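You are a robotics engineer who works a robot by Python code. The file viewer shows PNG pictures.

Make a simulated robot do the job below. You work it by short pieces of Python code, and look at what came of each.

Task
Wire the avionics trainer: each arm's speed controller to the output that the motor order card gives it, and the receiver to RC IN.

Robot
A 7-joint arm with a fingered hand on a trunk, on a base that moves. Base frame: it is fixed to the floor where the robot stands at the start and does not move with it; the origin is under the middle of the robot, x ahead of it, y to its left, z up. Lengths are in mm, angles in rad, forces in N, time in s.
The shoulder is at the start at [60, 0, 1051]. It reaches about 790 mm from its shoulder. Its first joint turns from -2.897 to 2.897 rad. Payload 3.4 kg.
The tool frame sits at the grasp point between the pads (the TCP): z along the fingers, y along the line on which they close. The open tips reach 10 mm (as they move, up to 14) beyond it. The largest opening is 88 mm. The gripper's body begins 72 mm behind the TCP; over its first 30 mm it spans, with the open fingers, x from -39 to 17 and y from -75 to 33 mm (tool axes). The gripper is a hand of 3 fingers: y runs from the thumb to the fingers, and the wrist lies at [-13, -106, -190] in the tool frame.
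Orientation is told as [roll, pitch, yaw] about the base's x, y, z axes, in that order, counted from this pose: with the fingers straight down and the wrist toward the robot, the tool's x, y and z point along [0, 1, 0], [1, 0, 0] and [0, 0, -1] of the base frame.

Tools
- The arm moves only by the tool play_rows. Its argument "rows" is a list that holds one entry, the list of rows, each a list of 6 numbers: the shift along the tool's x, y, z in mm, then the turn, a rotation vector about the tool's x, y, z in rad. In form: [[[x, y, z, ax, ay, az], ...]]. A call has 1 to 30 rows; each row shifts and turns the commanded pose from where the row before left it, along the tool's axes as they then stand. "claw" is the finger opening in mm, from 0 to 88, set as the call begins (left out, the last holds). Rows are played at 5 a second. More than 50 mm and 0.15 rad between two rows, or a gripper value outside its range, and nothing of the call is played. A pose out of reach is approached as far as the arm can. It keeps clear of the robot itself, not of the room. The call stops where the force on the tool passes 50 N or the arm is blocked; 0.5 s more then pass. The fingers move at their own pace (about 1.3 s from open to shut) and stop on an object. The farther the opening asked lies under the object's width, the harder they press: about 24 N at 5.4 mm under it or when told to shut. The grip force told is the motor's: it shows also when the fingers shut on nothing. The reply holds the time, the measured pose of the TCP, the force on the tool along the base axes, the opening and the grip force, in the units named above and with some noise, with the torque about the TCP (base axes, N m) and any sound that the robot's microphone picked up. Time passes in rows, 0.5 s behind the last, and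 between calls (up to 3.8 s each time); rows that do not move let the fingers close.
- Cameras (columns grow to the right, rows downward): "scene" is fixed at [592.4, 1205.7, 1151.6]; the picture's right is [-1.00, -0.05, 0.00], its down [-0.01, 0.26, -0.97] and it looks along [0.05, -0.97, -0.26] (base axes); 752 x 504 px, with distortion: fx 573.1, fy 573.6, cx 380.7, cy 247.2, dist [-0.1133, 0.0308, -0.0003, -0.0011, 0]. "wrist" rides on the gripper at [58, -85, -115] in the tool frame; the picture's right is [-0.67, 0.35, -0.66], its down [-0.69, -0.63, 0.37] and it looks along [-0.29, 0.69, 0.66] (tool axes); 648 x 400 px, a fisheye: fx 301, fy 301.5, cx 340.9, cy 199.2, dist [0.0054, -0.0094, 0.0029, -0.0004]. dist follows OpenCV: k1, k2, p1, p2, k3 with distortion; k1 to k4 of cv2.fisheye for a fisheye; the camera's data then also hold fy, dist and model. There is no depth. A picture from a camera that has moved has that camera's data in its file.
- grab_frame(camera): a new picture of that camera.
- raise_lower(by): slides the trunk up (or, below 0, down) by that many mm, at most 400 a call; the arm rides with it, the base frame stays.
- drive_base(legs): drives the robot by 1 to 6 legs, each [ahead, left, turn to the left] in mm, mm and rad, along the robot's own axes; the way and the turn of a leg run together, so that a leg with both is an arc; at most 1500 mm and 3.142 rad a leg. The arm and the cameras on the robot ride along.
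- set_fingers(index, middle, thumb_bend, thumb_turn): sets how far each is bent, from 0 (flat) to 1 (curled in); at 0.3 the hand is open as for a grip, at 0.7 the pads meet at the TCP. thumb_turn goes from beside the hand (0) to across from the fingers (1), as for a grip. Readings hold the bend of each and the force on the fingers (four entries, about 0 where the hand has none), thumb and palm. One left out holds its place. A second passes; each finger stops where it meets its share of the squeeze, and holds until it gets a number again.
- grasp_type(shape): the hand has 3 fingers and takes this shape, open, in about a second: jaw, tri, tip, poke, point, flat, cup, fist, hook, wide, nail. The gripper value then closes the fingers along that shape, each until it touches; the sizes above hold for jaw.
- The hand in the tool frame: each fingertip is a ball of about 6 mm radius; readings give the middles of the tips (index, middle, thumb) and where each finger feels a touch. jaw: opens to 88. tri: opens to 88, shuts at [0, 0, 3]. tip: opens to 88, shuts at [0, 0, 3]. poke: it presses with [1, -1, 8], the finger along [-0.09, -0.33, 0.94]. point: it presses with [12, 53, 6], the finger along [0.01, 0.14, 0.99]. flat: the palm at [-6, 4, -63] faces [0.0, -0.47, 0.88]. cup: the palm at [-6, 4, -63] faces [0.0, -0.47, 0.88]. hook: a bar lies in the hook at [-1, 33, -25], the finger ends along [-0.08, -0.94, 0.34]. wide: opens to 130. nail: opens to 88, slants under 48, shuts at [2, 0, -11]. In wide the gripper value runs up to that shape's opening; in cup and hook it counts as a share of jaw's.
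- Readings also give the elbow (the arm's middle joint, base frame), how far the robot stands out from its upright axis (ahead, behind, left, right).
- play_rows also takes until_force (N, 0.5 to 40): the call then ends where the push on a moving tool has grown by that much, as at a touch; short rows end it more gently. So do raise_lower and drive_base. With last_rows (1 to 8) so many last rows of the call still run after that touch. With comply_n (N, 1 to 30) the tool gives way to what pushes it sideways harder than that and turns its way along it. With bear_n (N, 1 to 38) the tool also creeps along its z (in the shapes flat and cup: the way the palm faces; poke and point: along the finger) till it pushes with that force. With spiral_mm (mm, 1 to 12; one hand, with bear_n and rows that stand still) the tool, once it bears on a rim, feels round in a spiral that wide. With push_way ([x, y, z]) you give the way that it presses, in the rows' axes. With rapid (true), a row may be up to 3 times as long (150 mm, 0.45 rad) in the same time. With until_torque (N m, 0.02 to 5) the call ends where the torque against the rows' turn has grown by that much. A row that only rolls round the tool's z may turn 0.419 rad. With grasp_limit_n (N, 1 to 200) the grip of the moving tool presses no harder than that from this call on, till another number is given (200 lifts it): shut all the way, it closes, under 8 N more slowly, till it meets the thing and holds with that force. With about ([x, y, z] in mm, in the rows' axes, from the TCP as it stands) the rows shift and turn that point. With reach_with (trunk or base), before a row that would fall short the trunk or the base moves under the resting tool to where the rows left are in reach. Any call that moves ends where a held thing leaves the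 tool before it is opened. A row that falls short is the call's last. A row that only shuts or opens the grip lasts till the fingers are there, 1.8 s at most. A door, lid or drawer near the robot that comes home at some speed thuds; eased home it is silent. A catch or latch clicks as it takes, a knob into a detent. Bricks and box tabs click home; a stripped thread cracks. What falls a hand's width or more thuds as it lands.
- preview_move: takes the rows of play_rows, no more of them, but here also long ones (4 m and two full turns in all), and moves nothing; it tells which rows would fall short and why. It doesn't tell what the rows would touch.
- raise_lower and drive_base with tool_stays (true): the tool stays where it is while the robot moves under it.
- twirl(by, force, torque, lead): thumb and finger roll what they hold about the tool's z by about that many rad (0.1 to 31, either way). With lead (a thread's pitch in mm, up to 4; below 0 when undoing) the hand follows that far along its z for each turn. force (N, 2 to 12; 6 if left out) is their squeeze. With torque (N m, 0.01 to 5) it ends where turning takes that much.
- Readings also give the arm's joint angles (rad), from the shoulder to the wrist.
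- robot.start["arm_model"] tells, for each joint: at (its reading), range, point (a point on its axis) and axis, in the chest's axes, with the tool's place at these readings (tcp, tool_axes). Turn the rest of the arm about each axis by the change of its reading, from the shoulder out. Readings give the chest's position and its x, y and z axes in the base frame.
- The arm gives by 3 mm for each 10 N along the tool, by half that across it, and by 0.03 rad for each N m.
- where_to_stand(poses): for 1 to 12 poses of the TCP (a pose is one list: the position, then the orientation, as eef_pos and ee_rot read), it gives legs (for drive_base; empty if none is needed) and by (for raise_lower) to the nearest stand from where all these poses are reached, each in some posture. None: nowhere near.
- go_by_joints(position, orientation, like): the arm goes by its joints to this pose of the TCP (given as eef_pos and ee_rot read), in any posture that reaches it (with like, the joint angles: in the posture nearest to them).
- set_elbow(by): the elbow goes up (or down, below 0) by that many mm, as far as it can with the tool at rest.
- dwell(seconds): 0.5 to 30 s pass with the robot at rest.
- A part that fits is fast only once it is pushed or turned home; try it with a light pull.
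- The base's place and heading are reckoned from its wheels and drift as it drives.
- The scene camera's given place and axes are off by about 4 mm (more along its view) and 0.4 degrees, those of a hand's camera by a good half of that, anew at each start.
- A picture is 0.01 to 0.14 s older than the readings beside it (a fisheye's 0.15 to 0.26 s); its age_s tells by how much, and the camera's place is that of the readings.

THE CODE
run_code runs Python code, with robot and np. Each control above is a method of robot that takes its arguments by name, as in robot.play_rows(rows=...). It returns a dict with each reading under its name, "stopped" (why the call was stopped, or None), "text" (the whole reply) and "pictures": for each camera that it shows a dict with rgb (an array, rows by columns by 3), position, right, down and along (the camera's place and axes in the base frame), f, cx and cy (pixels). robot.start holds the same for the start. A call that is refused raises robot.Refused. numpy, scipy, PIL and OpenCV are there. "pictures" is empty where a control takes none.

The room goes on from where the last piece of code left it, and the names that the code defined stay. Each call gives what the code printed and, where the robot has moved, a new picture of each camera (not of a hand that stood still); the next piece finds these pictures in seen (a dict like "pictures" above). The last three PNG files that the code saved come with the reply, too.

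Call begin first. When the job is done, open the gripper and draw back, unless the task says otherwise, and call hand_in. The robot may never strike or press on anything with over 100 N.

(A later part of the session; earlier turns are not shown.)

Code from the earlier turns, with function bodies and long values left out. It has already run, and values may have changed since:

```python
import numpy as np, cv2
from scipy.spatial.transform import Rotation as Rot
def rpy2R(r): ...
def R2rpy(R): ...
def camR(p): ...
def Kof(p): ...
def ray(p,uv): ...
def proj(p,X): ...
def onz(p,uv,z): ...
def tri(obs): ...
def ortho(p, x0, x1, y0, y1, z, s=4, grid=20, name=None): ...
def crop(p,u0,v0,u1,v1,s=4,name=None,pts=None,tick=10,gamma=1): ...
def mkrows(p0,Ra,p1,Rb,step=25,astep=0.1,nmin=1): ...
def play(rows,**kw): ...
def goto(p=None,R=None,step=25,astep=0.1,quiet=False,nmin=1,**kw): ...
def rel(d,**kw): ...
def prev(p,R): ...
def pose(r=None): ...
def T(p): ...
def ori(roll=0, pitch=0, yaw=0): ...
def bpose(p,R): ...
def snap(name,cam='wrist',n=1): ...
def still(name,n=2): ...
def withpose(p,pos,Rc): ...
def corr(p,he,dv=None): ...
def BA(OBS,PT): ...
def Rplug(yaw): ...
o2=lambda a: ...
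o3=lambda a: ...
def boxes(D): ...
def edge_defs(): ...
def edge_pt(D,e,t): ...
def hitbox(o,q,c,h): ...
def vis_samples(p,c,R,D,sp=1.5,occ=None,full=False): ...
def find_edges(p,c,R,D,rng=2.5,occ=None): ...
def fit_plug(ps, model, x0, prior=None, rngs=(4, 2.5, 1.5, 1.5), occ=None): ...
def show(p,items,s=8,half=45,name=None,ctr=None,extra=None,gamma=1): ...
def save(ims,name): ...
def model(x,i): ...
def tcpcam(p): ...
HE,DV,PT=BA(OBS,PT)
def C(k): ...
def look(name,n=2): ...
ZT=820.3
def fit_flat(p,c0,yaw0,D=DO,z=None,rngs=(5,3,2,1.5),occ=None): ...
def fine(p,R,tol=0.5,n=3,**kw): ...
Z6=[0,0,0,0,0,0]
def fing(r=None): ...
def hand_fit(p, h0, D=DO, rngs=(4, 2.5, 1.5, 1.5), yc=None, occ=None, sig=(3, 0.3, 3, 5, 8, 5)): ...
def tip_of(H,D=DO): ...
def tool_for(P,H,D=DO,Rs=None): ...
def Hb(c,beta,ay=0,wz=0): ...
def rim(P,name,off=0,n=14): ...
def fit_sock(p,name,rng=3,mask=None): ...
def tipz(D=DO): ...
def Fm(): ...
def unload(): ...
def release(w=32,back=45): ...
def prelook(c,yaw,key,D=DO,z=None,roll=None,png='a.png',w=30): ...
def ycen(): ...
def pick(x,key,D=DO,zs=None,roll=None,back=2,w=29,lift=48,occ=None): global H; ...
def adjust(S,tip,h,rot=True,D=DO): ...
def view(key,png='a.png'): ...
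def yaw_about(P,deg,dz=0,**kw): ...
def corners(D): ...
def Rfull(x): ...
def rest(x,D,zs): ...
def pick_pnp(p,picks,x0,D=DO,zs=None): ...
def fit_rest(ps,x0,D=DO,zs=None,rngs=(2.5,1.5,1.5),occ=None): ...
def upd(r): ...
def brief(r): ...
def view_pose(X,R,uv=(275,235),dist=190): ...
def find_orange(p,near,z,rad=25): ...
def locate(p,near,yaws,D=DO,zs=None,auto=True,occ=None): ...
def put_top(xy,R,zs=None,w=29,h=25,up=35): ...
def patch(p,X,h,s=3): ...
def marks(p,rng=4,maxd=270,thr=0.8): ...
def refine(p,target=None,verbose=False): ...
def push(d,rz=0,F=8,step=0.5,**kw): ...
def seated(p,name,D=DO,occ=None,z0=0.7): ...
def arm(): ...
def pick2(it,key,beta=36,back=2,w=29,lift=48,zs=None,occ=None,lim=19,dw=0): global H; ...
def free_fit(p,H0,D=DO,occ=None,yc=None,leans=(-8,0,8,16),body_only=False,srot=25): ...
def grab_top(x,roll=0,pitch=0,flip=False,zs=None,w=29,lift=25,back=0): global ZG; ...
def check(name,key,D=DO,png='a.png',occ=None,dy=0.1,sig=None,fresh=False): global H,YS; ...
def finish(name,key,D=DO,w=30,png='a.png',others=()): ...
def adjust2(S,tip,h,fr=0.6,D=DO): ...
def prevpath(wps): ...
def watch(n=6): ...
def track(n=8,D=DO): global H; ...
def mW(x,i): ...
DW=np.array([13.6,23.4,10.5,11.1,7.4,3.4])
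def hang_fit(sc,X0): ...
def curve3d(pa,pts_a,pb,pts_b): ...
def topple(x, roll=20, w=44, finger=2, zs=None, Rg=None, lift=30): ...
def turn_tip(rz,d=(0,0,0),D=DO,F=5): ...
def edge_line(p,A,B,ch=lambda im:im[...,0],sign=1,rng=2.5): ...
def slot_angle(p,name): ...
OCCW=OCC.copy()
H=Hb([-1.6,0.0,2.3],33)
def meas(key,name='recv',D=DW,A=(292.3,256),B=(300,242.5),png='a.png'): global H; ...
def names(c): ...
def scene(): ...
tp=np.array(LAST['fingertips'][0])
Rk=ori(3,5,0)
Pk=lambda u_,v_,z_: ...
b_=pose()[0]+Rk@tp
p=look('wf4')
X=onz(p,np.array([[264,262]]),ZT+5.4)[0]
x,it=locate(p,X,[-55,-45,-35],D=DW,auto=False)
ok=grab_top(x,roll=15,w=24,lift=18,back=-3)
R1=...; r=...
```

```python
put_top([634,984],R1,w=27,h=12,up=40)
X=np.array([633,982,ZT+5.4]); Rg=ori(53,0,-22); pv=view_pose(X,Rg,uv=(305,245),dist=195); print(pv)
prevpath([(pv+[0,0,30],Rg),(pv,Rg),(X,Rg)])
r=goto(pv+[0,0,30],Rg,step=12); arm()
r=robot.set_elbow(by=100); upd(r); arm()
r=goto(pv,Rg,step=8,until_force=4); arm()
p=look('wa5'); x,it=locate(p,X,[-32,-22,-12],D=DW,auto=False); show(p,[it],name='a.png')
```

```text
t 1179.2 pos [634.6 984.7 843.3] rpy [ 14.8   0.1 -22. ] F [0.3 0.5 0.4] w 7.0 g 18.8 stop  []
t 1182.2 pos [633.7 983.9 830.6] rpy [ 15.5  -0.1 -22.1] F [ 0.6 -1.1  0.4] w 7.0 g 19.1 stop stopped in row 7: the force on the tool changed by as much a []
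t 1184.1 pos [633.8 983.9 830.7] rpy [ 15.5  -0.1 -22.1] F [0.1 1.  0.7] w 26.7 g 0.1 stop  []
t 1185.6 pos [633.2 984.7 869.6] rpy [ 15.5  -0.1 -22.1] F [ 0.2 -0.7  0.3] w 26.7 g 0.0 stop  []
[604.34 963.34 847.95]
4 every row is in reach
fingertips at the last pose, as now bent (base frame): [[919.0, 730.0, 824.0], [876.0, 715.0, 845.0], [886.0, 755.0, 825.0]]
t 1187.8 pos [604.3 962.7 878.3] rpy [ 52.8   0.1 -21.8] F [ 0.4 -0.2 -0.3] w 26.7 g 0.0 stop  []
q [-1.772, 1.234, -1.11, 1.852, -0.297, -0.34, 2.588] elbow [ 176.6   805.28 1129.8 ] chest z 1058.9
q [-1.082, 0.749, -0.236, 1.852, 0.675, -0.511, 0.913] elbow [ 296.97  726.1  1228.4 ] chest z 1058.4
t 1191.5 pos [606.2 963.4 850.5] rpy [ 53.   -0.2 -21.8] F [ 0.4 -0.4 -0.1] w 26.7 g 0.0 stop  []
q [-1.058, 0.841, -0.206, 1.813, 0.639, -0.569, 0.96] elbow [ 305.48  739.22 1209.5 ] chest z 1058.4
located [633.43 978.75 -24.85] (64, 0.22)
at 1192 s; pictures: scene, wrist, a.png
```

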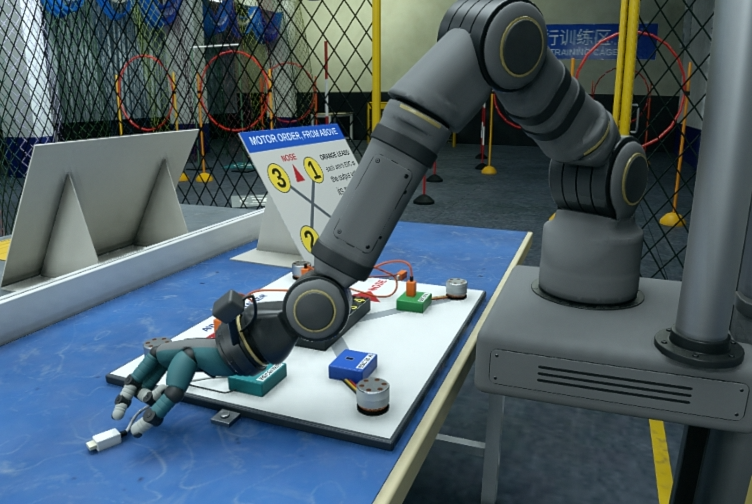

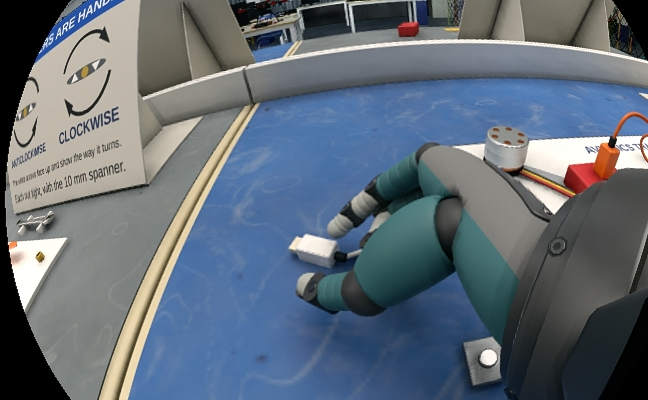

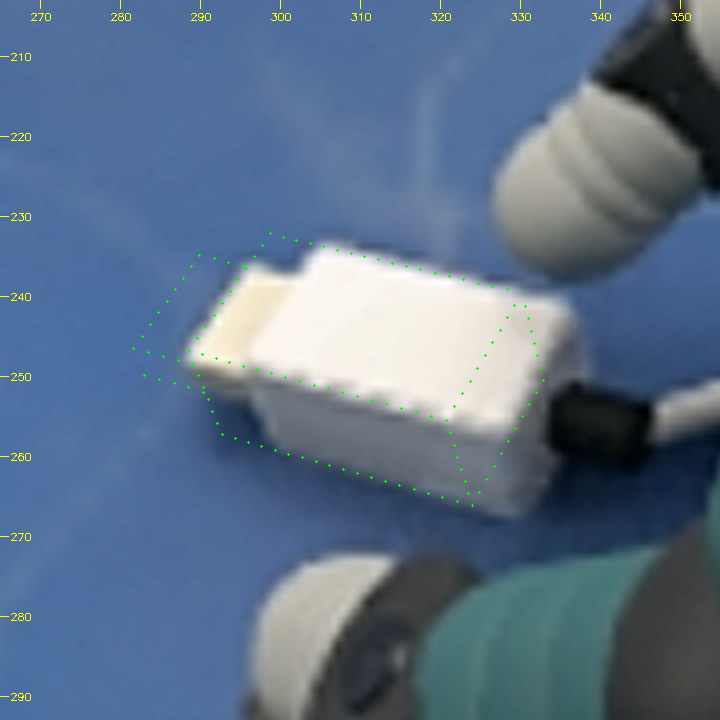

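```python
x,it=locate(p,[631.3,974.3,0],[-25],D=DW,auto=False); show(p,[it],name='b.png')
if x[1]<976.5:
    ok=pick2(it,'wap2',beta=35,w=27,back=2.5,lim=17,lift=30); print(ok); arm()
```

```text
located [631.48 974.49 -25.45] (100, 0.17)
grasp pose [629.82 970.07 828.6 ] [ 55.     0.   -25.45]
t 1195.4 pos [632.4 970.4 838. ] rpy [ 55.1  -0.4 -25.7] F [ 0.3 -0.2  0.1] w 26.7 g 0.1 stop  []
q [-1.049, 0.946, -0.216, 1.681, 0.738, -0.574, 0.939] elbow [ 316.45  747.25 1185.5 ] chest z 1058.4
t 1198.7 pos [629.1 969.8 828.8] rpy [ 55.5  -0.1 -25.3] F [ 0.1 -0.4  0.7] w 27.1 g 0.0 stop stopped in row 14: the force on the tool changed by as much  []
tips [[-1.1, 19.6, 4.0], [-7.3, -3.1, -39.8], [0.2, -20.7, 1.7]] ff [0.3, 0.0, 0.0, 0.0, 0.9, 0.0] touch [None, None, [-4.3, -22.1, 9.7]] M [0.01, 0.02, -0.01]
t 1200.9 pos [629.1 969.5 828.9] rpy [ 55.1   0.2 -25.2] F [-0.8  0.3 -0.4] w 8.0 g 7.3 stop  []
tips [[0.9, 9.0, 3.7], [-7.1, -2.7, -46.2], [0.1, -13.1, 2.4]] ff [7.6, 0.0, 0.1, 0.0, 7.6, 0.1] touch [[0.7, 6.3, 4.6], None, [-0.2, -9.1, 3.0]] M [0.01, 0.02, -0.02]
t 1202.1 pos [629.7 969.5 857.9] rpy [ 55.1   0.3 -25.2] F [-0.1  0.8  0.4] w 9.2 g 8.2 stop  []
tips [[0.9, 8.9, 2.2], [-7.0, -2.2, -49.6], [0.1, -13.1, 2.4]] ff [7.4, 0.0, 0.1, 0.1, 7.4, 0.0] touch [[0.8, 5.7, 3.3], None, [0.3, -7.9, 1.3]] M [0.0, -0.01, 0.0]
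hand fit [ 0.35 -0.    0.34 -0.01 -0.04 -1.2 ] (63, 0.18) c [ 0.35 -0.9   4.34] beta 35.0 a_y -0.7 w [ 0.02  1.   -0.  ] tip [11.29 -1.13 20.  ]
True
q [-1.045, 0.876, -0.216, 1.719, 0.735, -0.543, 0.918] elbow [ 314.84  742.11 1198.8 ] chest z 1058.4
at 1203 s; pictures: scene, wrist, b.png, a.png
```

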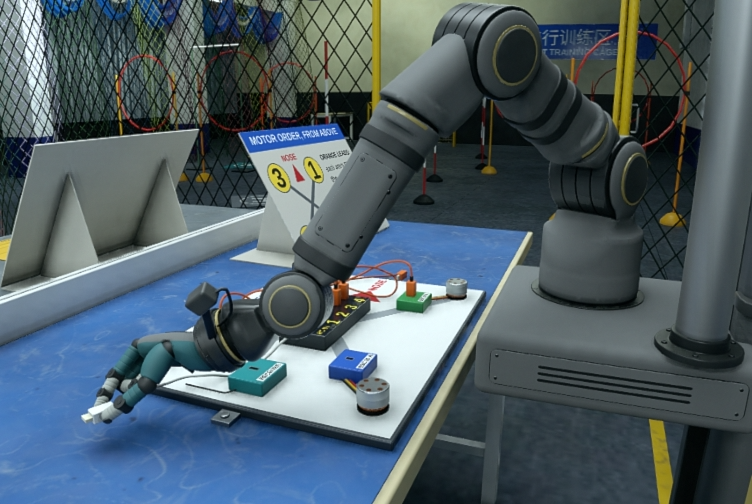

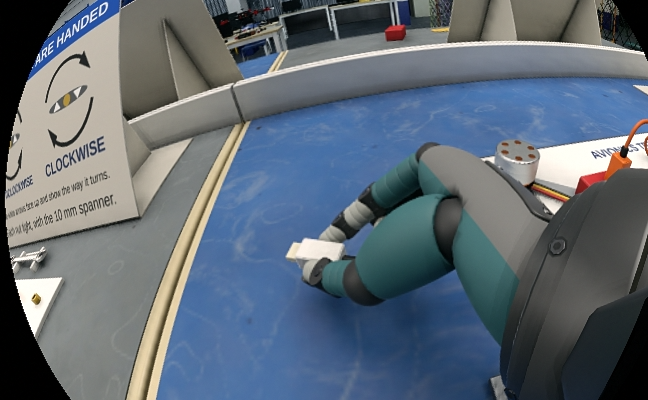

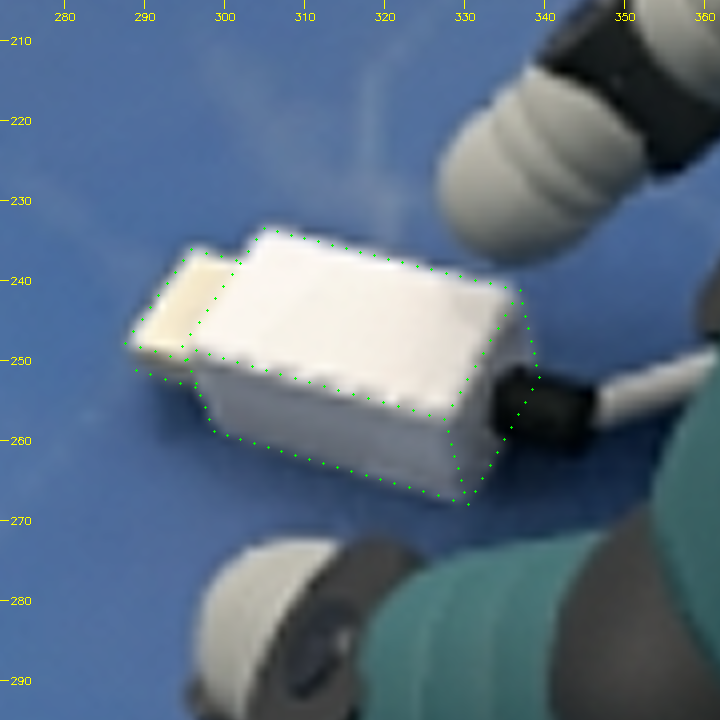

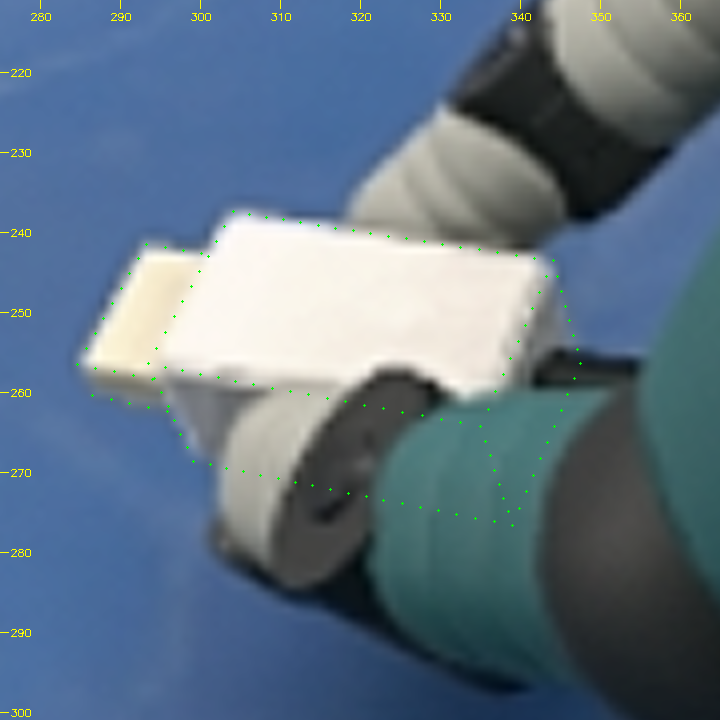

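```python
pt,Rt=tool_for(PT['recv']+[0,0,14],H,D=DW)
wps=[([610,930,910],ori(28,0,-14)),([572,870,925],ori(-10,0,-4)),(pt+[0,5,25],Rt)]
for i,(p_,R_) in enumerate(wps):
    r=goto(np.array(p_,float),R_,step=12,grasp_limit_n=19); arm()
    if r['stopped']: break
    if i==1:
        r=robot.set_elbow(by=90); upd(r); arm()
r=goto(pt,Rt,step=6,until_force=4); fing()
S,tip=check('recv','wr20',D=DW,fresh=True,png='a.png',occ=OCCW)
```

```text
t 1204.4 pos [608.6 928.6 911.1] rpy [ 28.2   0.1 -14. ] F [ 0.1 -0.1 -0.3] w 9.4 g 8.1 stop  []
q [-1.599, 0.869, -1.019, 1.756, 1.086, 0.253, 0.452] elbow [ 218.69  764.99 1210.8 ] chest z 1058.4
t 1206.3 pos [573.4 871.  925.8] rpy [-10.1  -0.5  -4.1] F [ 1.5  0.  -0.2] w 9.4 g 8.7 stop  []
q [-1.775, 1.086, -1.323, 1.621, 0.602, 0.796, 0.522] elbow [ 181.5   791.94 1173.8 ] chest z 1058.4
q [-1.281, 0.607, -0.48, 1.618, -0.518, 0.773, 1.255] elbow [ 259.08  715.23 1257.5 ] chest z 1058.8
t 1209.6 pos [551.1 831.8 914.4] rpy [-34.8  -0.3  -1.4] F [-0.8 -1.1 -0.1] w 9.4 g 8.6 stop  []
q [-1.356, 0.73, -0.489, 1.564, -0.63, 1.059, 1.133] elbow [ 255.12  740.74 1233.8 ] chest z 1058.8
t 1211.2 pos [549.1 827.6 886.4] rpy [-35.   -0.3  -1.9] F [-0.2  0.   0. ] w 9.4 g 8.0 stop  []
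tips [[0.9, 8.9, 2.2], [-7.0, -2.2, -49.6], [0.9, -11.4, 1.6]] ff [7.9, 0.0, 0.1, 0.0, 7.7, 0.0] touch [[0.8, 5.9, 2.6], None, [1.8, -8.3, 2.1]] M [-0.01, 0.0, 0.01]
refine marks 2 d [-0.91 -0.32  0.42] [-0.01  0.   -0.01]
hand fit [ 0.17  0.    0.77 -0.07 -2.65  3.38] (57, 0.23) c [ 0.58 -1.    4.98] beta 32.3 a_y 1.9 w [-0.06  1.   -0.  ] tip [10.77 -0.36 21.12]
yc -1.0 TIP-SOCKET [-0.95 -0.4  13.08] CENTRE [-1.71  0.53] rot err [-2.71 -2.38 -3.8 ]
at 1213 s; pictures: scene, wrist, a.png
```

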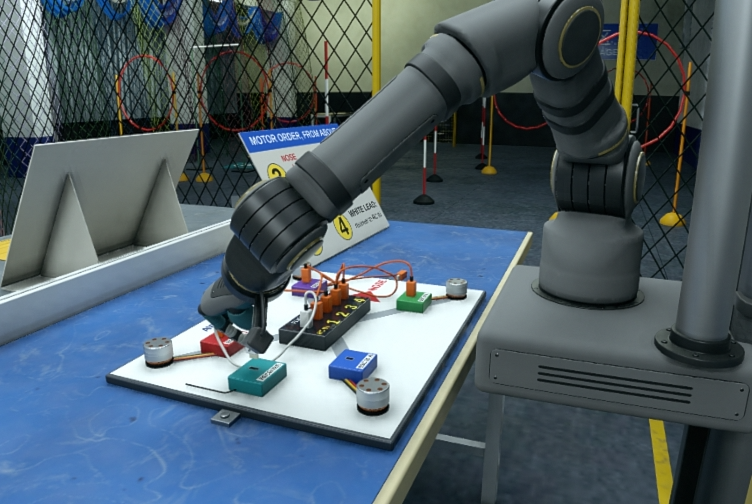

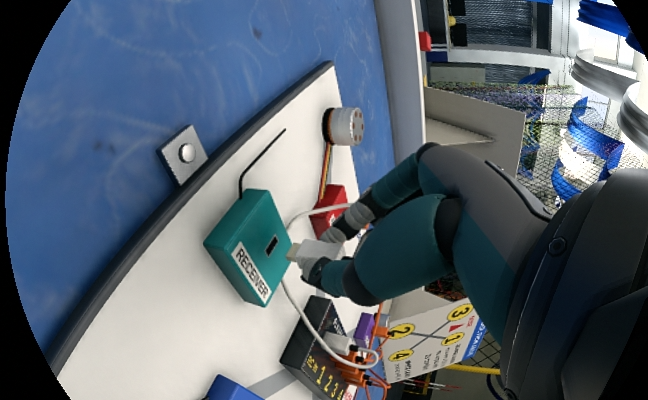

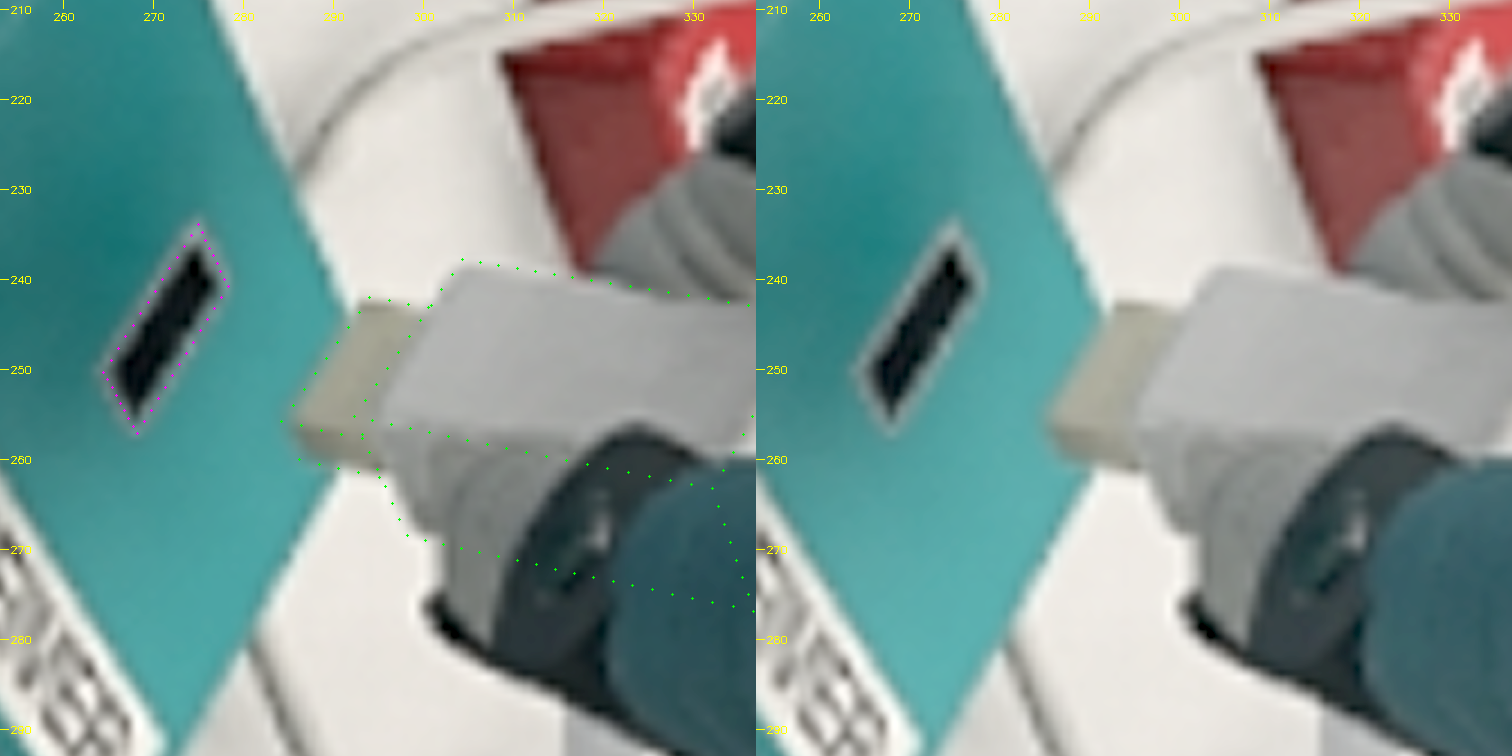

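```python
p=C('wr20'); ta,tm=edge_line(p,(285.5,256),(293,242.5)); sa=slot_angle(p,'recv'); print(ta,tm,sa)
H=Hb([0.45,-1.0,4.4],34.5)
p0,Rn=pose(); tip=p0+Rn@tip_of(H,DW)+[-0.9,-0.3,0.4]; print(tip-S)
rz_=float(np.clip(sa-ta,-4,4)); turn_tip(rz_,S+[0,0,2.5]-tip,D=DW)
def meas2(key,A,B,name='recv',D=DW,png='a.png'):
    p=look(key,n=3); fing()
    ta,tm=edge_line(p,A,B); sa=slot_angle(p,name); pr,_=refine(p,name); S=PT[name]
    J=np.array([proj(p,S+e)[0]-proj(p,S)[0] for e in np.eye(3)]).T
    tip=pr['tcp']+pr['R']@tip_of(H,D)
    print('tongue edge',round(ta,1),tm,'slot',round(sa,1),'TIP-S (model)',tip-S,'J',J.round(2).tolist())
    it=(pr['tcp']+pr['R']@H[0],pr['R']@H[1],D)
    save([show(pr,[it],ctr=np.array([313,250]),half=42,s=9,extra=rim(S,name),gamma=0.7),crop(p,271,208,355,292,s=9,gamma=0.7)],png)
    return S,tip
S,tip=meas2('wr21',(285.5,256),(293,242.5))
```

```text
29.683933908860805 [288.87 249.04] 32.385329567171105
[-1.55  0.63 13.57]
t 1217.4 pos [548.9 827.4 875.3] rpy [-35.1  -2.1  -4.1] F [-0.4  0.4 -0.7] w 9.4 g 8.3 stop  []
tips [[0.9, 8.9, 2.2], [-7.0, -2.2, -49.6], [0.9, -11.4, 1.6]] ff [7.8, 0.0, 0.1, 0.0, 7.8, 0.0] touch [[0.9, 5.6, 2.9], None, [1.1, -8.0, 2.0]] M [0.02, -0.01, 0.02]
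tips [[0.9, 8.9, 2.2], [-7.0, -2.2, -49.6], [0.9, -11.4, 1.6]] ff [7.8, 0.0, 0.1, 0.0, 7.8, 0.1] touch [[0.9, 5.8, 3.0], None, [1.0, -7.6, 1.6]] M [0.01, -0.02, -0.04]
refine marks 1 d [-0.95  0.2  -0.45] [-0.01 -0.01  0.01]
tongue edge 31.3 [288.71 248.95] slot 27.4 TIP-S (model) [-1.21  0.75  1.51] J [[0.7, -0.59, 1.54], [-1.4, -1.08, 0.26]]
at 1218 s; pictures: scene, wrist, a.png
```

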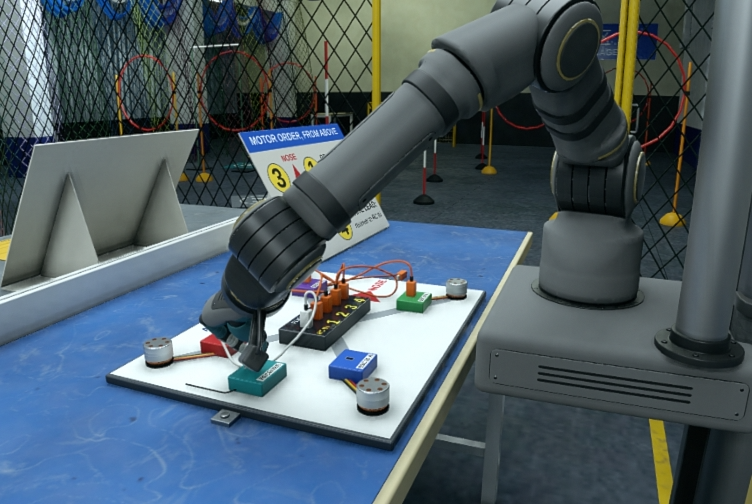

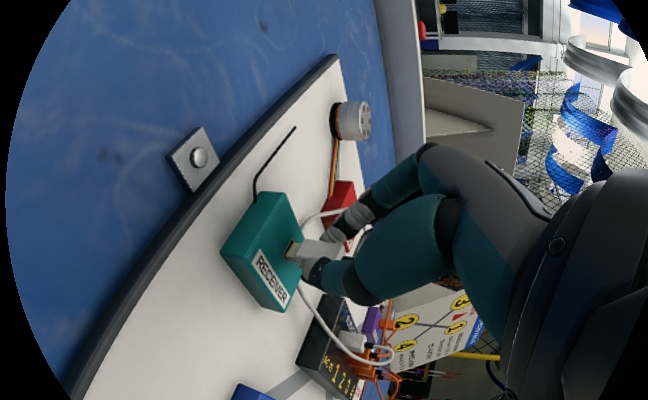

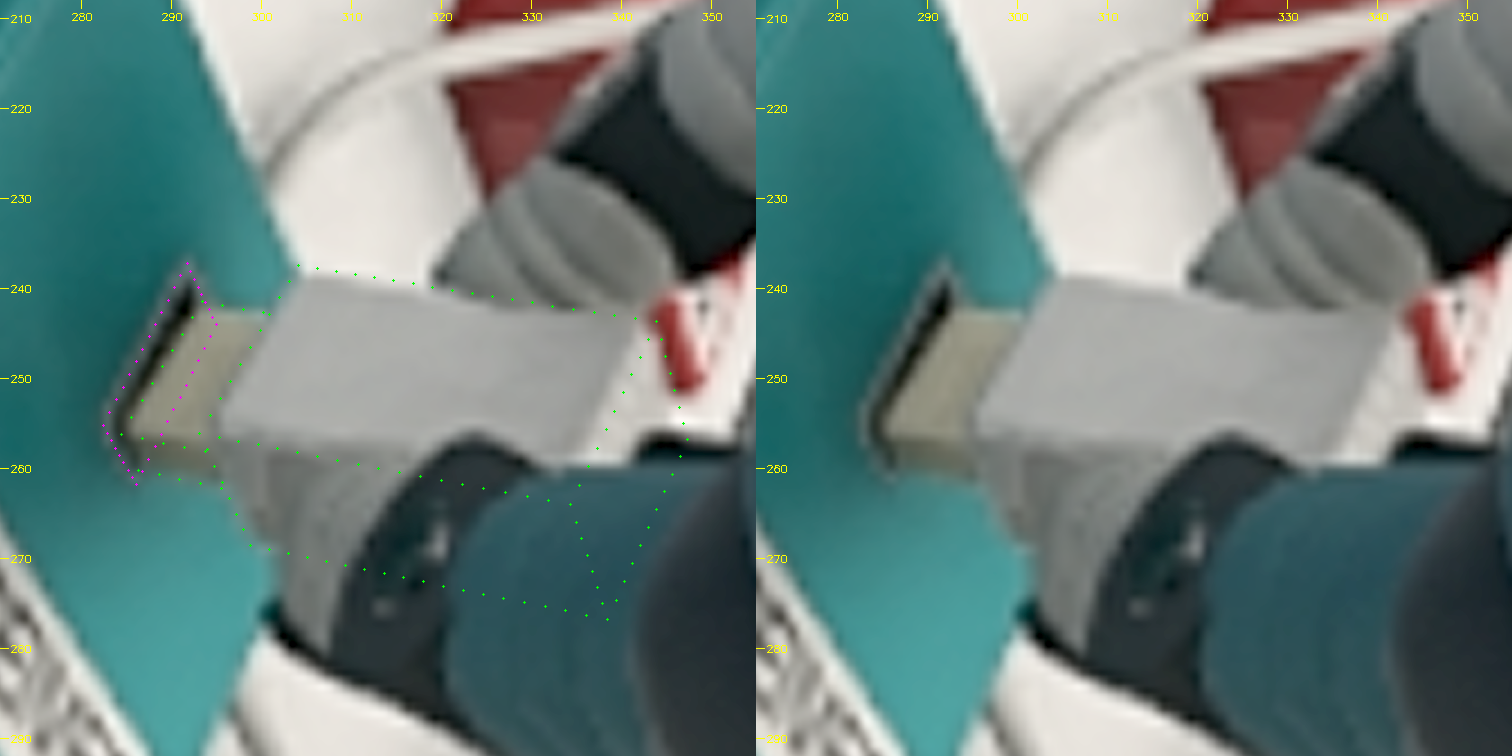

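```python
turn_tip(-2.0,[1.2,-0.7,0],D=DW,F=3)
p=look('wr22'); c1=crop(p,271,208,355,292,s=9,gamma=0.7); print(edge_line(p,(285.5,256),(293,242.5)),slot_angle(p,'recv'))
push([0,0,-5],F=2.2,step=0.3)
p=look('wr23'); c2=crop(p,271,208,355,292,s=9,gamma=0.7); save([c1,c2],'a.png'); print(Fm())
```

```text
t 1219.0 pos [550.1 826.8 874.7] rpy [-35.   -1.3  -3. ] F [-0.1  1.  -0.1] w 9.4 g 8.3 stop  []
tips [[0.9, 8.9, 2.2], [-7.0, -2.2, -49.6], [0.9, -11.4, 1.6]] ff [7.8, 0.1, 0.1, 0.1, 7.9, 0.0] touch [[1.1, 5.3, 3.1], None, [1.1, -8.2, 1.8]] M [0.01, -0.01, 0.05]
(np.float64(29.75460912975686), array([287.85, 248.47])) 29.12153640123365
t 1222.7 pos [551.5 827.3 872.6] rpy [-35.   -1.3  -3. ] F [1.6 0.2 1. ] w 9.2 g 12.2 stop stopped in row 13: the force on the tool changed by as much  []
tips [[1.5, 8.3, 3.3], [-6.6, -2.3, -49.1], [0.0, -12.8, 1.6]] ff [11.8, 0.0, 0.0, 0.0, 10.9, 0.0] touch [[2.7, 5.1, 3.4], None, [-0.4, -8.9, 2.4]] M [-0.03, -0.02, 0.02]
[-0.14  0.51  1.01]
at 1224 s; pictures: scene, wrist, a.png
```

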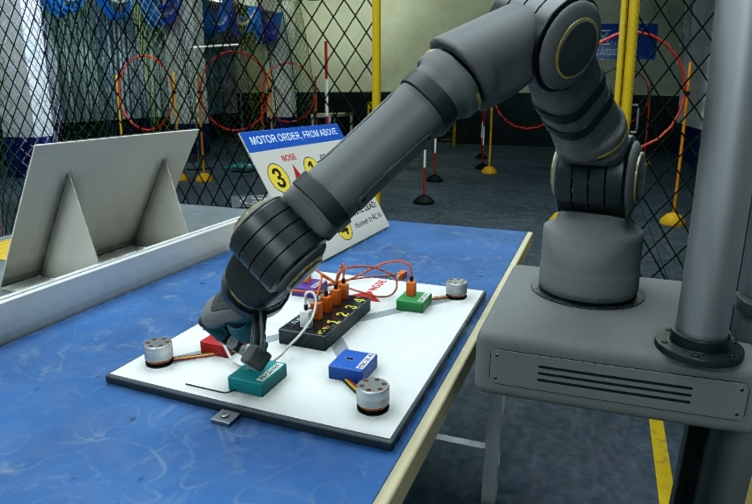

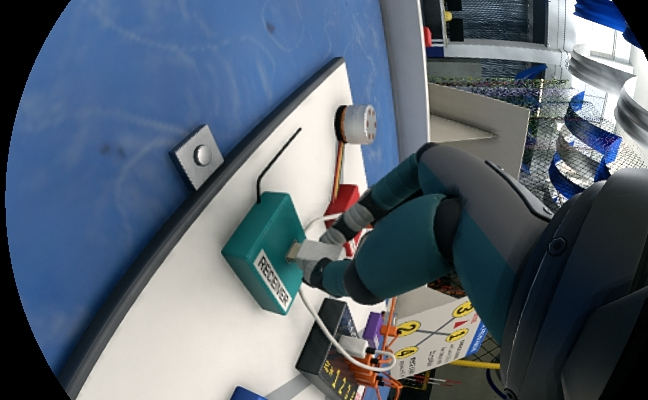

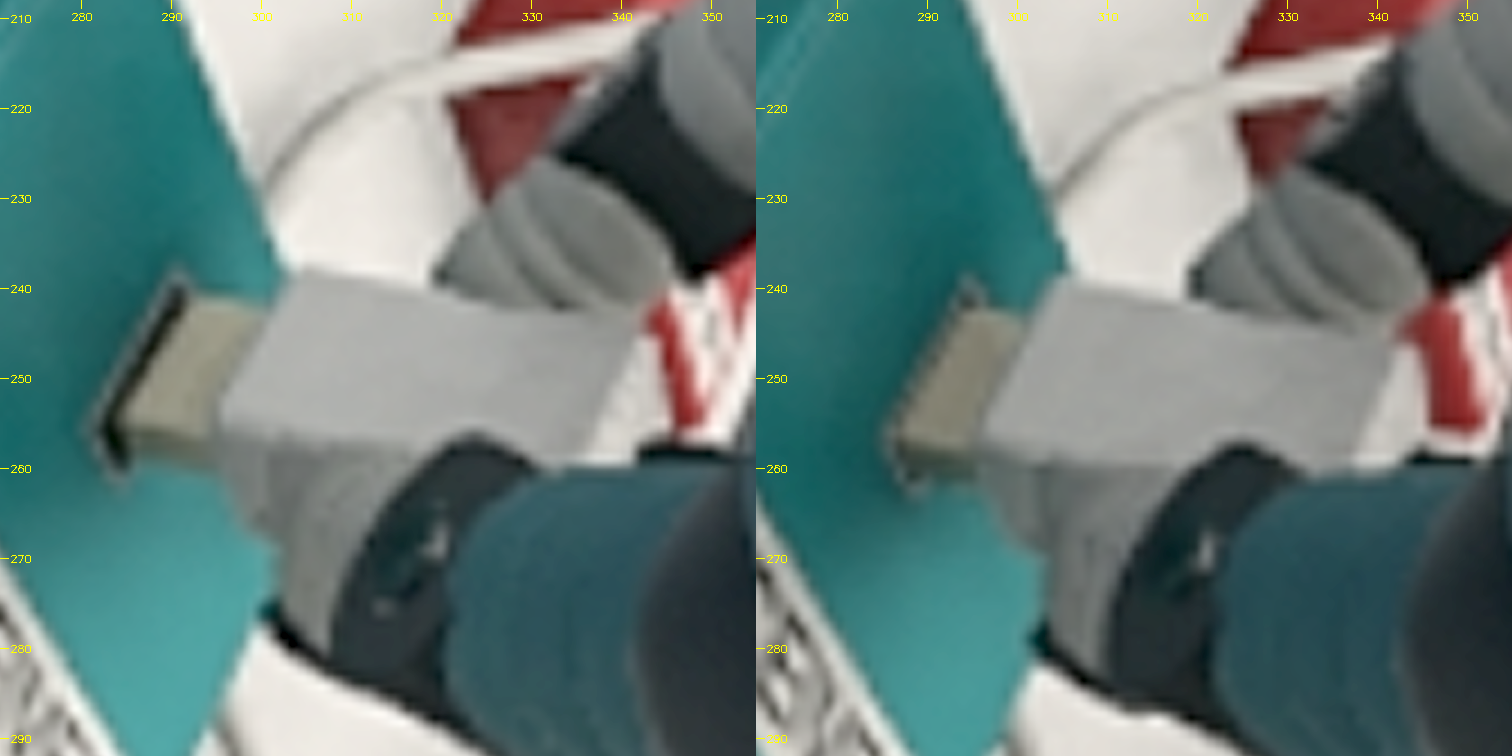

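```python
r=push([-0.2,-0.3,-10],F=9)
p=look('wr24'); crop(p,271,208,355,292,s=9,gamma=0.7,name='a.png'); print(Fm())
```

```text
t 1227.9 pos [550.5 827.8 869.8] rpy [-35.1  -1.1  -3. ] F [1.2 0.8 4.7] w 4.6 g 18.9 stop stopped in row 18: the force on the tool changed by as much  []
tips [[1.0, 8.5, 4.6], [-6.6, -2.3, -49.1], [-3.5, -11.5, 2.9]] ff [19.4, 0.0, 0.1, 0.1, 19.1, 0.0] touch [[-0.4, 5.5, 4.3], None, [-1.4, -7.1, 2.2]] M [0.0, 0.0, -0.03]
[1.82 1.53 2.73]
at 1229 s; pictures: scene, wrist, a.png
```

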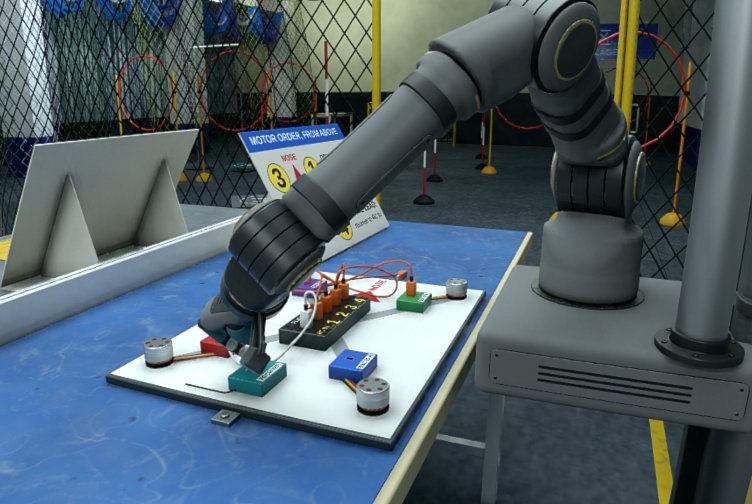

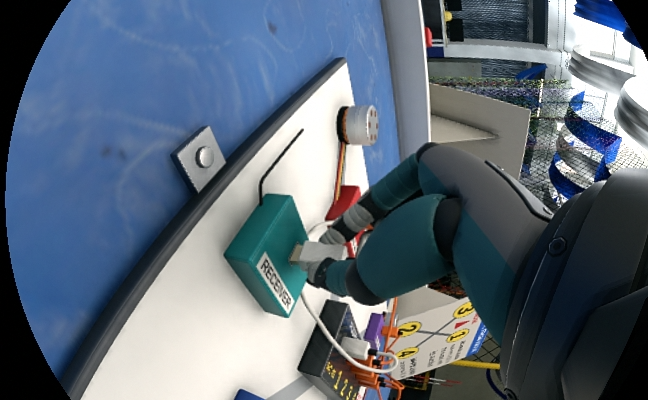

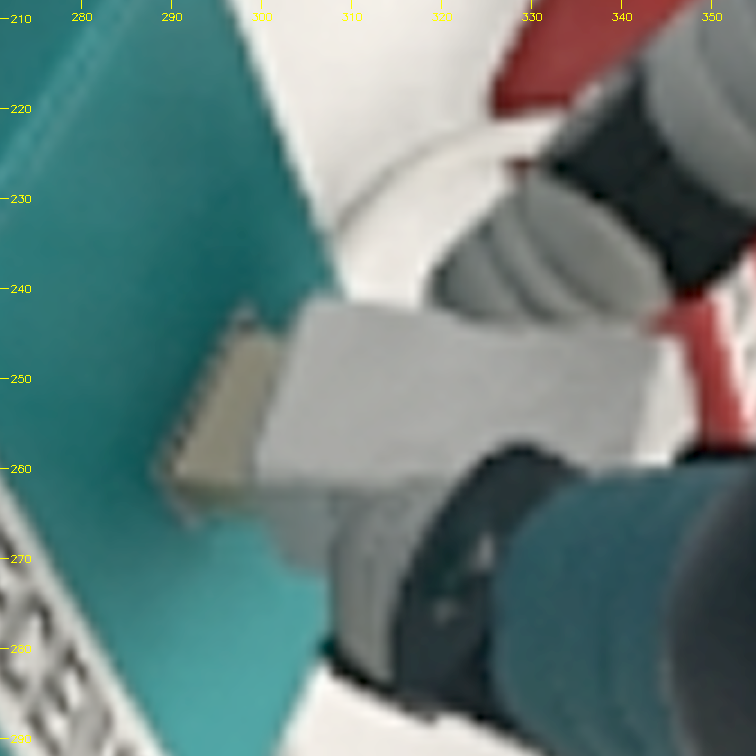

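```python
r=push([-0.6,-1.8,-0.4],F=6)
p=look('wr25'); c1=crop(p,271,208,355,292,s=9,gamma=0.7); print(Fm()); fing()
r=push([0,-1.2,-7],F=8)
p=look('wr26'); c2=crop(p,271,208,355,292,s=9,gamma=0.7); save([c1,c2],'a.png'); print(Fm()); fing()
```

```text
t 1229.9 pos [551.3 826.2 871. ] rpy [-35.   -1.1  -2.8] F [1.9 2.5 3.3] w 4.6 g 19.1 stop  []
tips [[1.0, 8.5, 4.6], [-6.6, -2.3, -49.1], [-2.6, -12.7, 2.3]] ff [20.1, 0.0, 0.0, 0.1, 18.8, 0.0] touch [[-0.2, 6.1, 4.1], None, [-3.0, -7.9, 1.5]] M [0.04, 0.0, -0.02]
[1.91 2.06 4.16]
tips [[1.0, 8.5, 4.6], [-6.6, -2.3, -49.1], [-2.6, -12.7, 2.3]] ff [20.1, 0.1, 0.0, 0.0, 18.8, 0.1] touch [[-0.1, 6.3, 4.4], None, [-2.4, -7.6, 2.0]] M [-0.01, -0.01, 0.0]
t 1233.9 pos [551.6 825.9 870.5] rpy [-35.1  -1.2  -2.9] F [0.7 0.8 3.1] w 4.5 g 18.8 stop stopped in row 12: the force on the tool changed by as much  []
tips [[1.2, 8.8, 3.6], [-6.6, -2.3, -49.1], [-2.5, -11.0, 2.0]] ff [19.9, 0.0, 0.1, 0.0, 19.9, 0.0] touch [[-0.2, 6.0, 3.2], None, [-2.1, -8.2, 1.5]] M [0.0, -0.03, -0.04]
[1.5  1.6  4.45]
tips [[1.2, 8.8, 3.6], [-6.6, -2.3, -49.1], [-2.2, -10.8, 1.6]] ff [20.3, 0.0, 0.0, 0.0, 19.6, 0.0] touch [[0.2, 6.5, 3.9], None, [-1.6, -7.1, 1.4]] M [0.03, 0.02, -0.01]
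at 1235 s; pictures: scene, wrist, a.png
```

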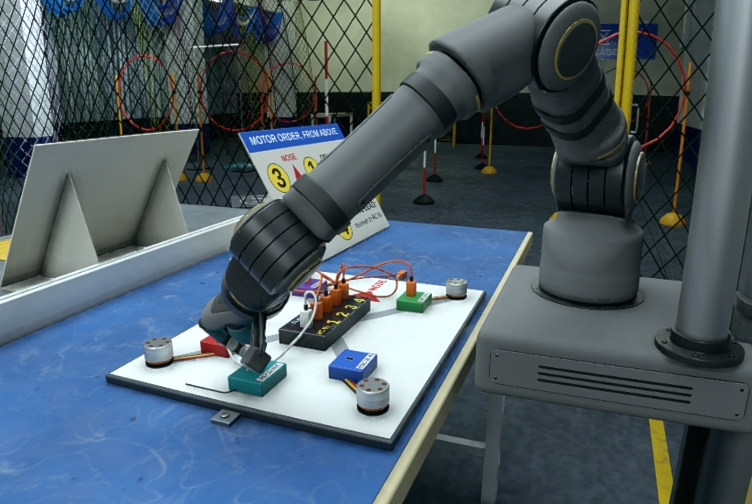

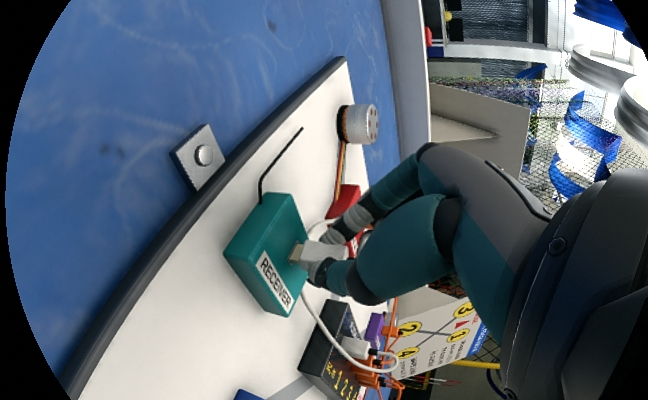

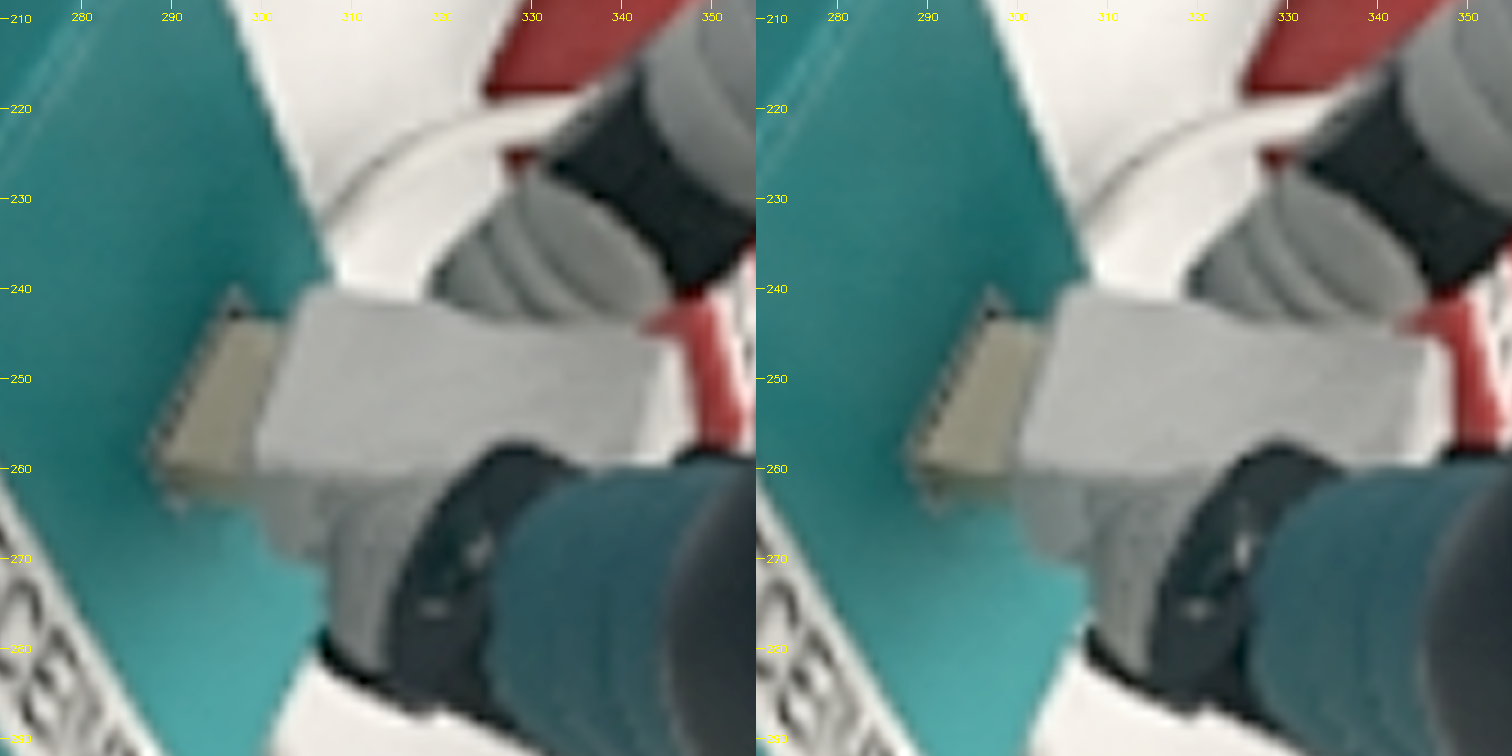

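```python
def body_angle(p,A,B):
    return edge_line(p,A,B,ch=lambda im:im[...,2],sign=1,rng=3.5)
def step_rel(d,rz=0,t=None,**kw):
    # relative to the commanded pose: d in table axes, rz about tool z through point t (tool axes)
    _,Rc=pose(); t=np.zeros(3) if t is None else np.array(t,float)
    Rz_=Rot.from_euler('z',rz,degrees=True).as_matrix()
    dt=Rc.T@np.array(d,float)+t-Rz_@t
    r=play([list(dt)+[0,0,float(np.radians(rz))],Z6,Z6],**kw); return r
print('start',body_angle(p,(299.8,258),(304.5,241)),slot_angle(p,'recv'))
cs=[]
tt=[8.5,-2.5,19]
for k_ in range(3):
    r=step_rel([0,0.4,0.45] if k_==0 else [0,0,0],rz=3.5,t=tt); brief(r); fing()
    p=look('wr27'); print(body_angle(p,(299.8,258),(304.5,241)),slot_angle(p,'recv'),Fm())
    cs.append(crop(p,275,225,355,285,s=7,gamma=0.7))
save(cs,'a.png')
```

```text
start (np.float64(20.253217344552155), array([302.72, 249.66])) 28.180954709584014
t 1235.7 pos [550.  824.5 869.9] rpy [-34.8  -2.9  -5.5] F [2.3 0.4 3.5] w 4.6 g 19.1 stop  []
tips [[1.2, 8.8, 3.6], [-6.6, -2.3, -49.1], [-2.2, -10.8, 1.6]] ff [21.1, 0.0, 0.0, 0.0, 18.8, 0.1] touch [[-0.3, 6.3, 4.2], None, [-2.1, -8.4, 1.8]] M [0.02, -0.05, 0.06]
(np.float64(22.28471763401823), array([302.39, 249.57])) 25.18284106925401 [2.48 0.99 3.87]
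t 1237.4 pos [549.6 824.8 869.9] rpy [-34.7  -5.3  -8.3] F [2.8 1.5 3.8] w 4.5 g 18.7 stop  []
tips [[1.2, 8.8, 3.6], [-6.6, -2.3, -49.1], [-2.9, -11.0, 2.2]] ff [21.2, 0.0, 0.1, 0.1, 18.8, 0.0] touch [[-0.3, 6.2, 4.7], None, [-1.6, -8.1, 2.2]] M [0.01, 0.01, -0.01]
(np.float64(20.736280757751686), array([302.8 , 249.68])) 21.28085618953598 [2.49 1.36 4.34]
t 1239.2 pos [548.3 825.9 871.1] rpy [-34.3  -7.2 -11.1] F [3.1 1.8 4.5] w 4.5 g 19.3 stop  []
tips [[1.2, 8.8, 3.6], [-6.6, -2.3, -49.1], [-2.9, -11.0, 2.2]] ff [21.1, 0.1, 0.1, 0.0, 18.9, 0.1] touch [[-1.2, 5.5, 3.7], None, [-2.1, -9.0, 2.4]] M [0.01, -0.03, 0.04]
(np.float64(17.57612671576477), array([303.15, 249.78])) 17.812449206220524 [2.83 1.15 4.29]
at 1240 s; pictures: scene, wrist, a.png
```

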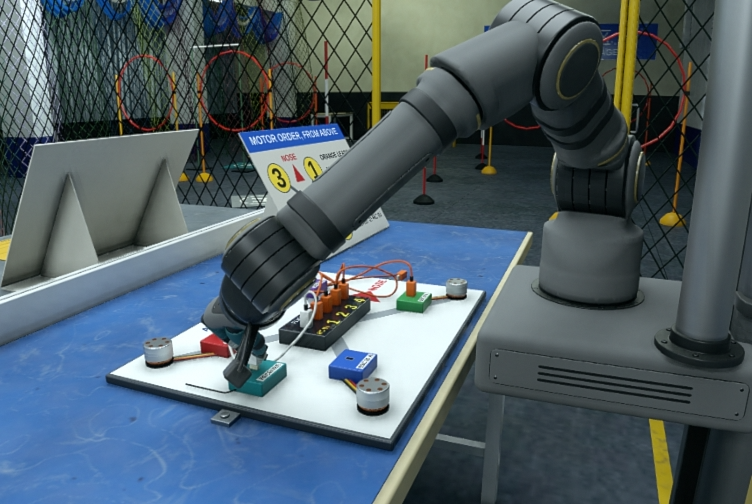

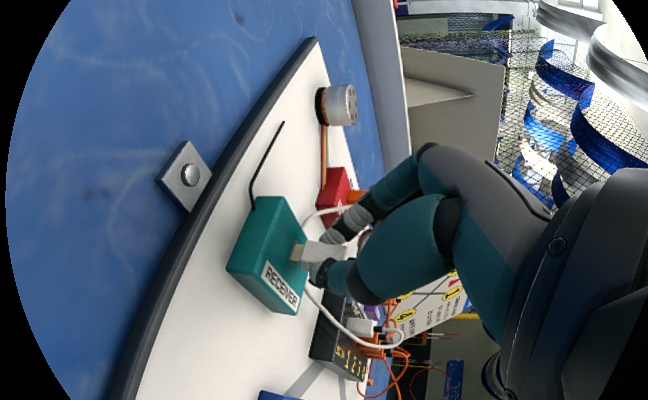

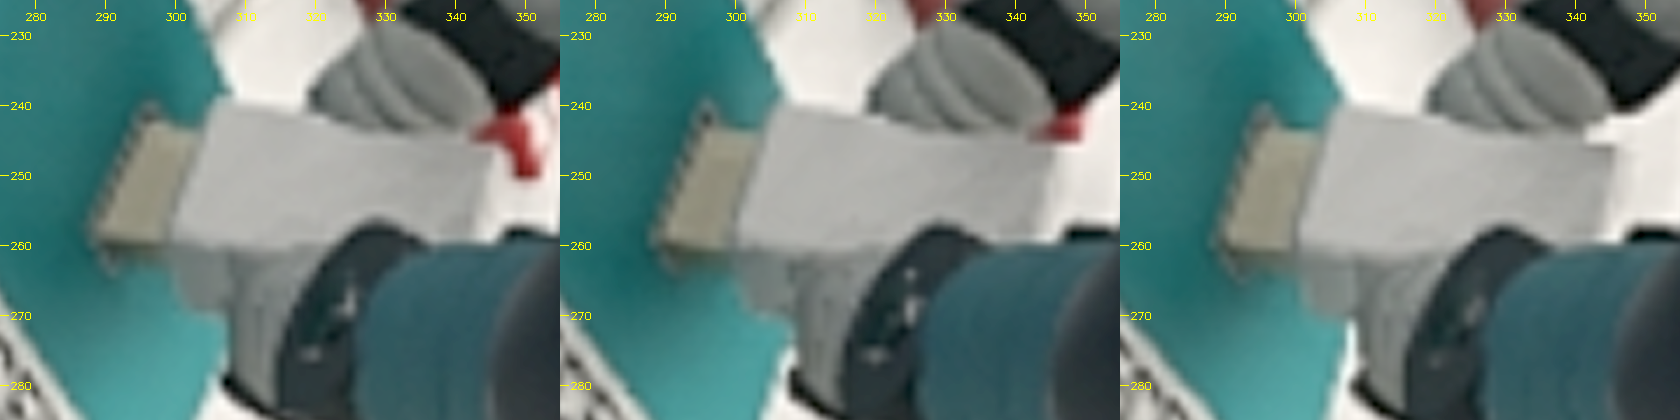

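```python
for k_ in range(3):
    f_=Fm(); print(f_)
    if abs(f_[0])<0.7: break
    r=step_rel([np.clip(0.3*f_[0],-0.9,0.9),np.clip(0.15*(f_[1]-0.5),-0.3,0.3),0])
fing(); p=look('wr28'); c1=crop(p,271,208,355,292,s=9,gamma=0.7); print(body_angle(p,(299.8,258),(304.5,241)),slot_angle(p,'recv'),Fm())
_,Rc=pose(); dn=list(Rc.T@np.array([0,0,-0.4]))+[0,0,0]
r=play([dn]*20,until_force=7); brief(r); fing()
p=look('wr29'); c2=crop(p,271,208,355,292,s=9,gamma=0.7); save([c1,c2],'a.png'); print(Fm())
```

```text
[2.91 0.99 4.48]
[1.49 0.94 4.52]
[0.11 1.6  4.7 ]
tips [[0.9, 7.7, 4.6], [-6.6, -2.3, -49.1], [-2.9, -11.0, 2.2]] ff [19.6, 0.0, 0.0, 0.0, 20.0, 0.0] touch [[0.0, 5.2, 4.3], None, [-1.7, -7.4, 1.2]] M [0.02, 0.01, 0.03]
(np.float64(17.51574877124419), array([303.13, 249.77])) 17.85546871400419 [-0.09  1.29  4.13]
t 1248.3 pos [550.7 825.9 866.5] rpy [-34.5  -7.2 -11.2] F [1.5 0.7 8.7] w 4.3 g 18.7 stop  []
tips [[0.9, 7.7, 4.6], [-6.6, -2.3, -49.1], [-4.6, -11.1, 1.8]] ff [19.9, 0.0, 0.1, 0.0, 19.1, 0.0] touch [[0.5, 5.8, 4.0], None, [-3.0, -6.3, 2.2]] M [0.0, -0.02, 0.01]
[2.13 1.03 6.79]
at 1249 s; pictures: scene, wrist, a.png
```

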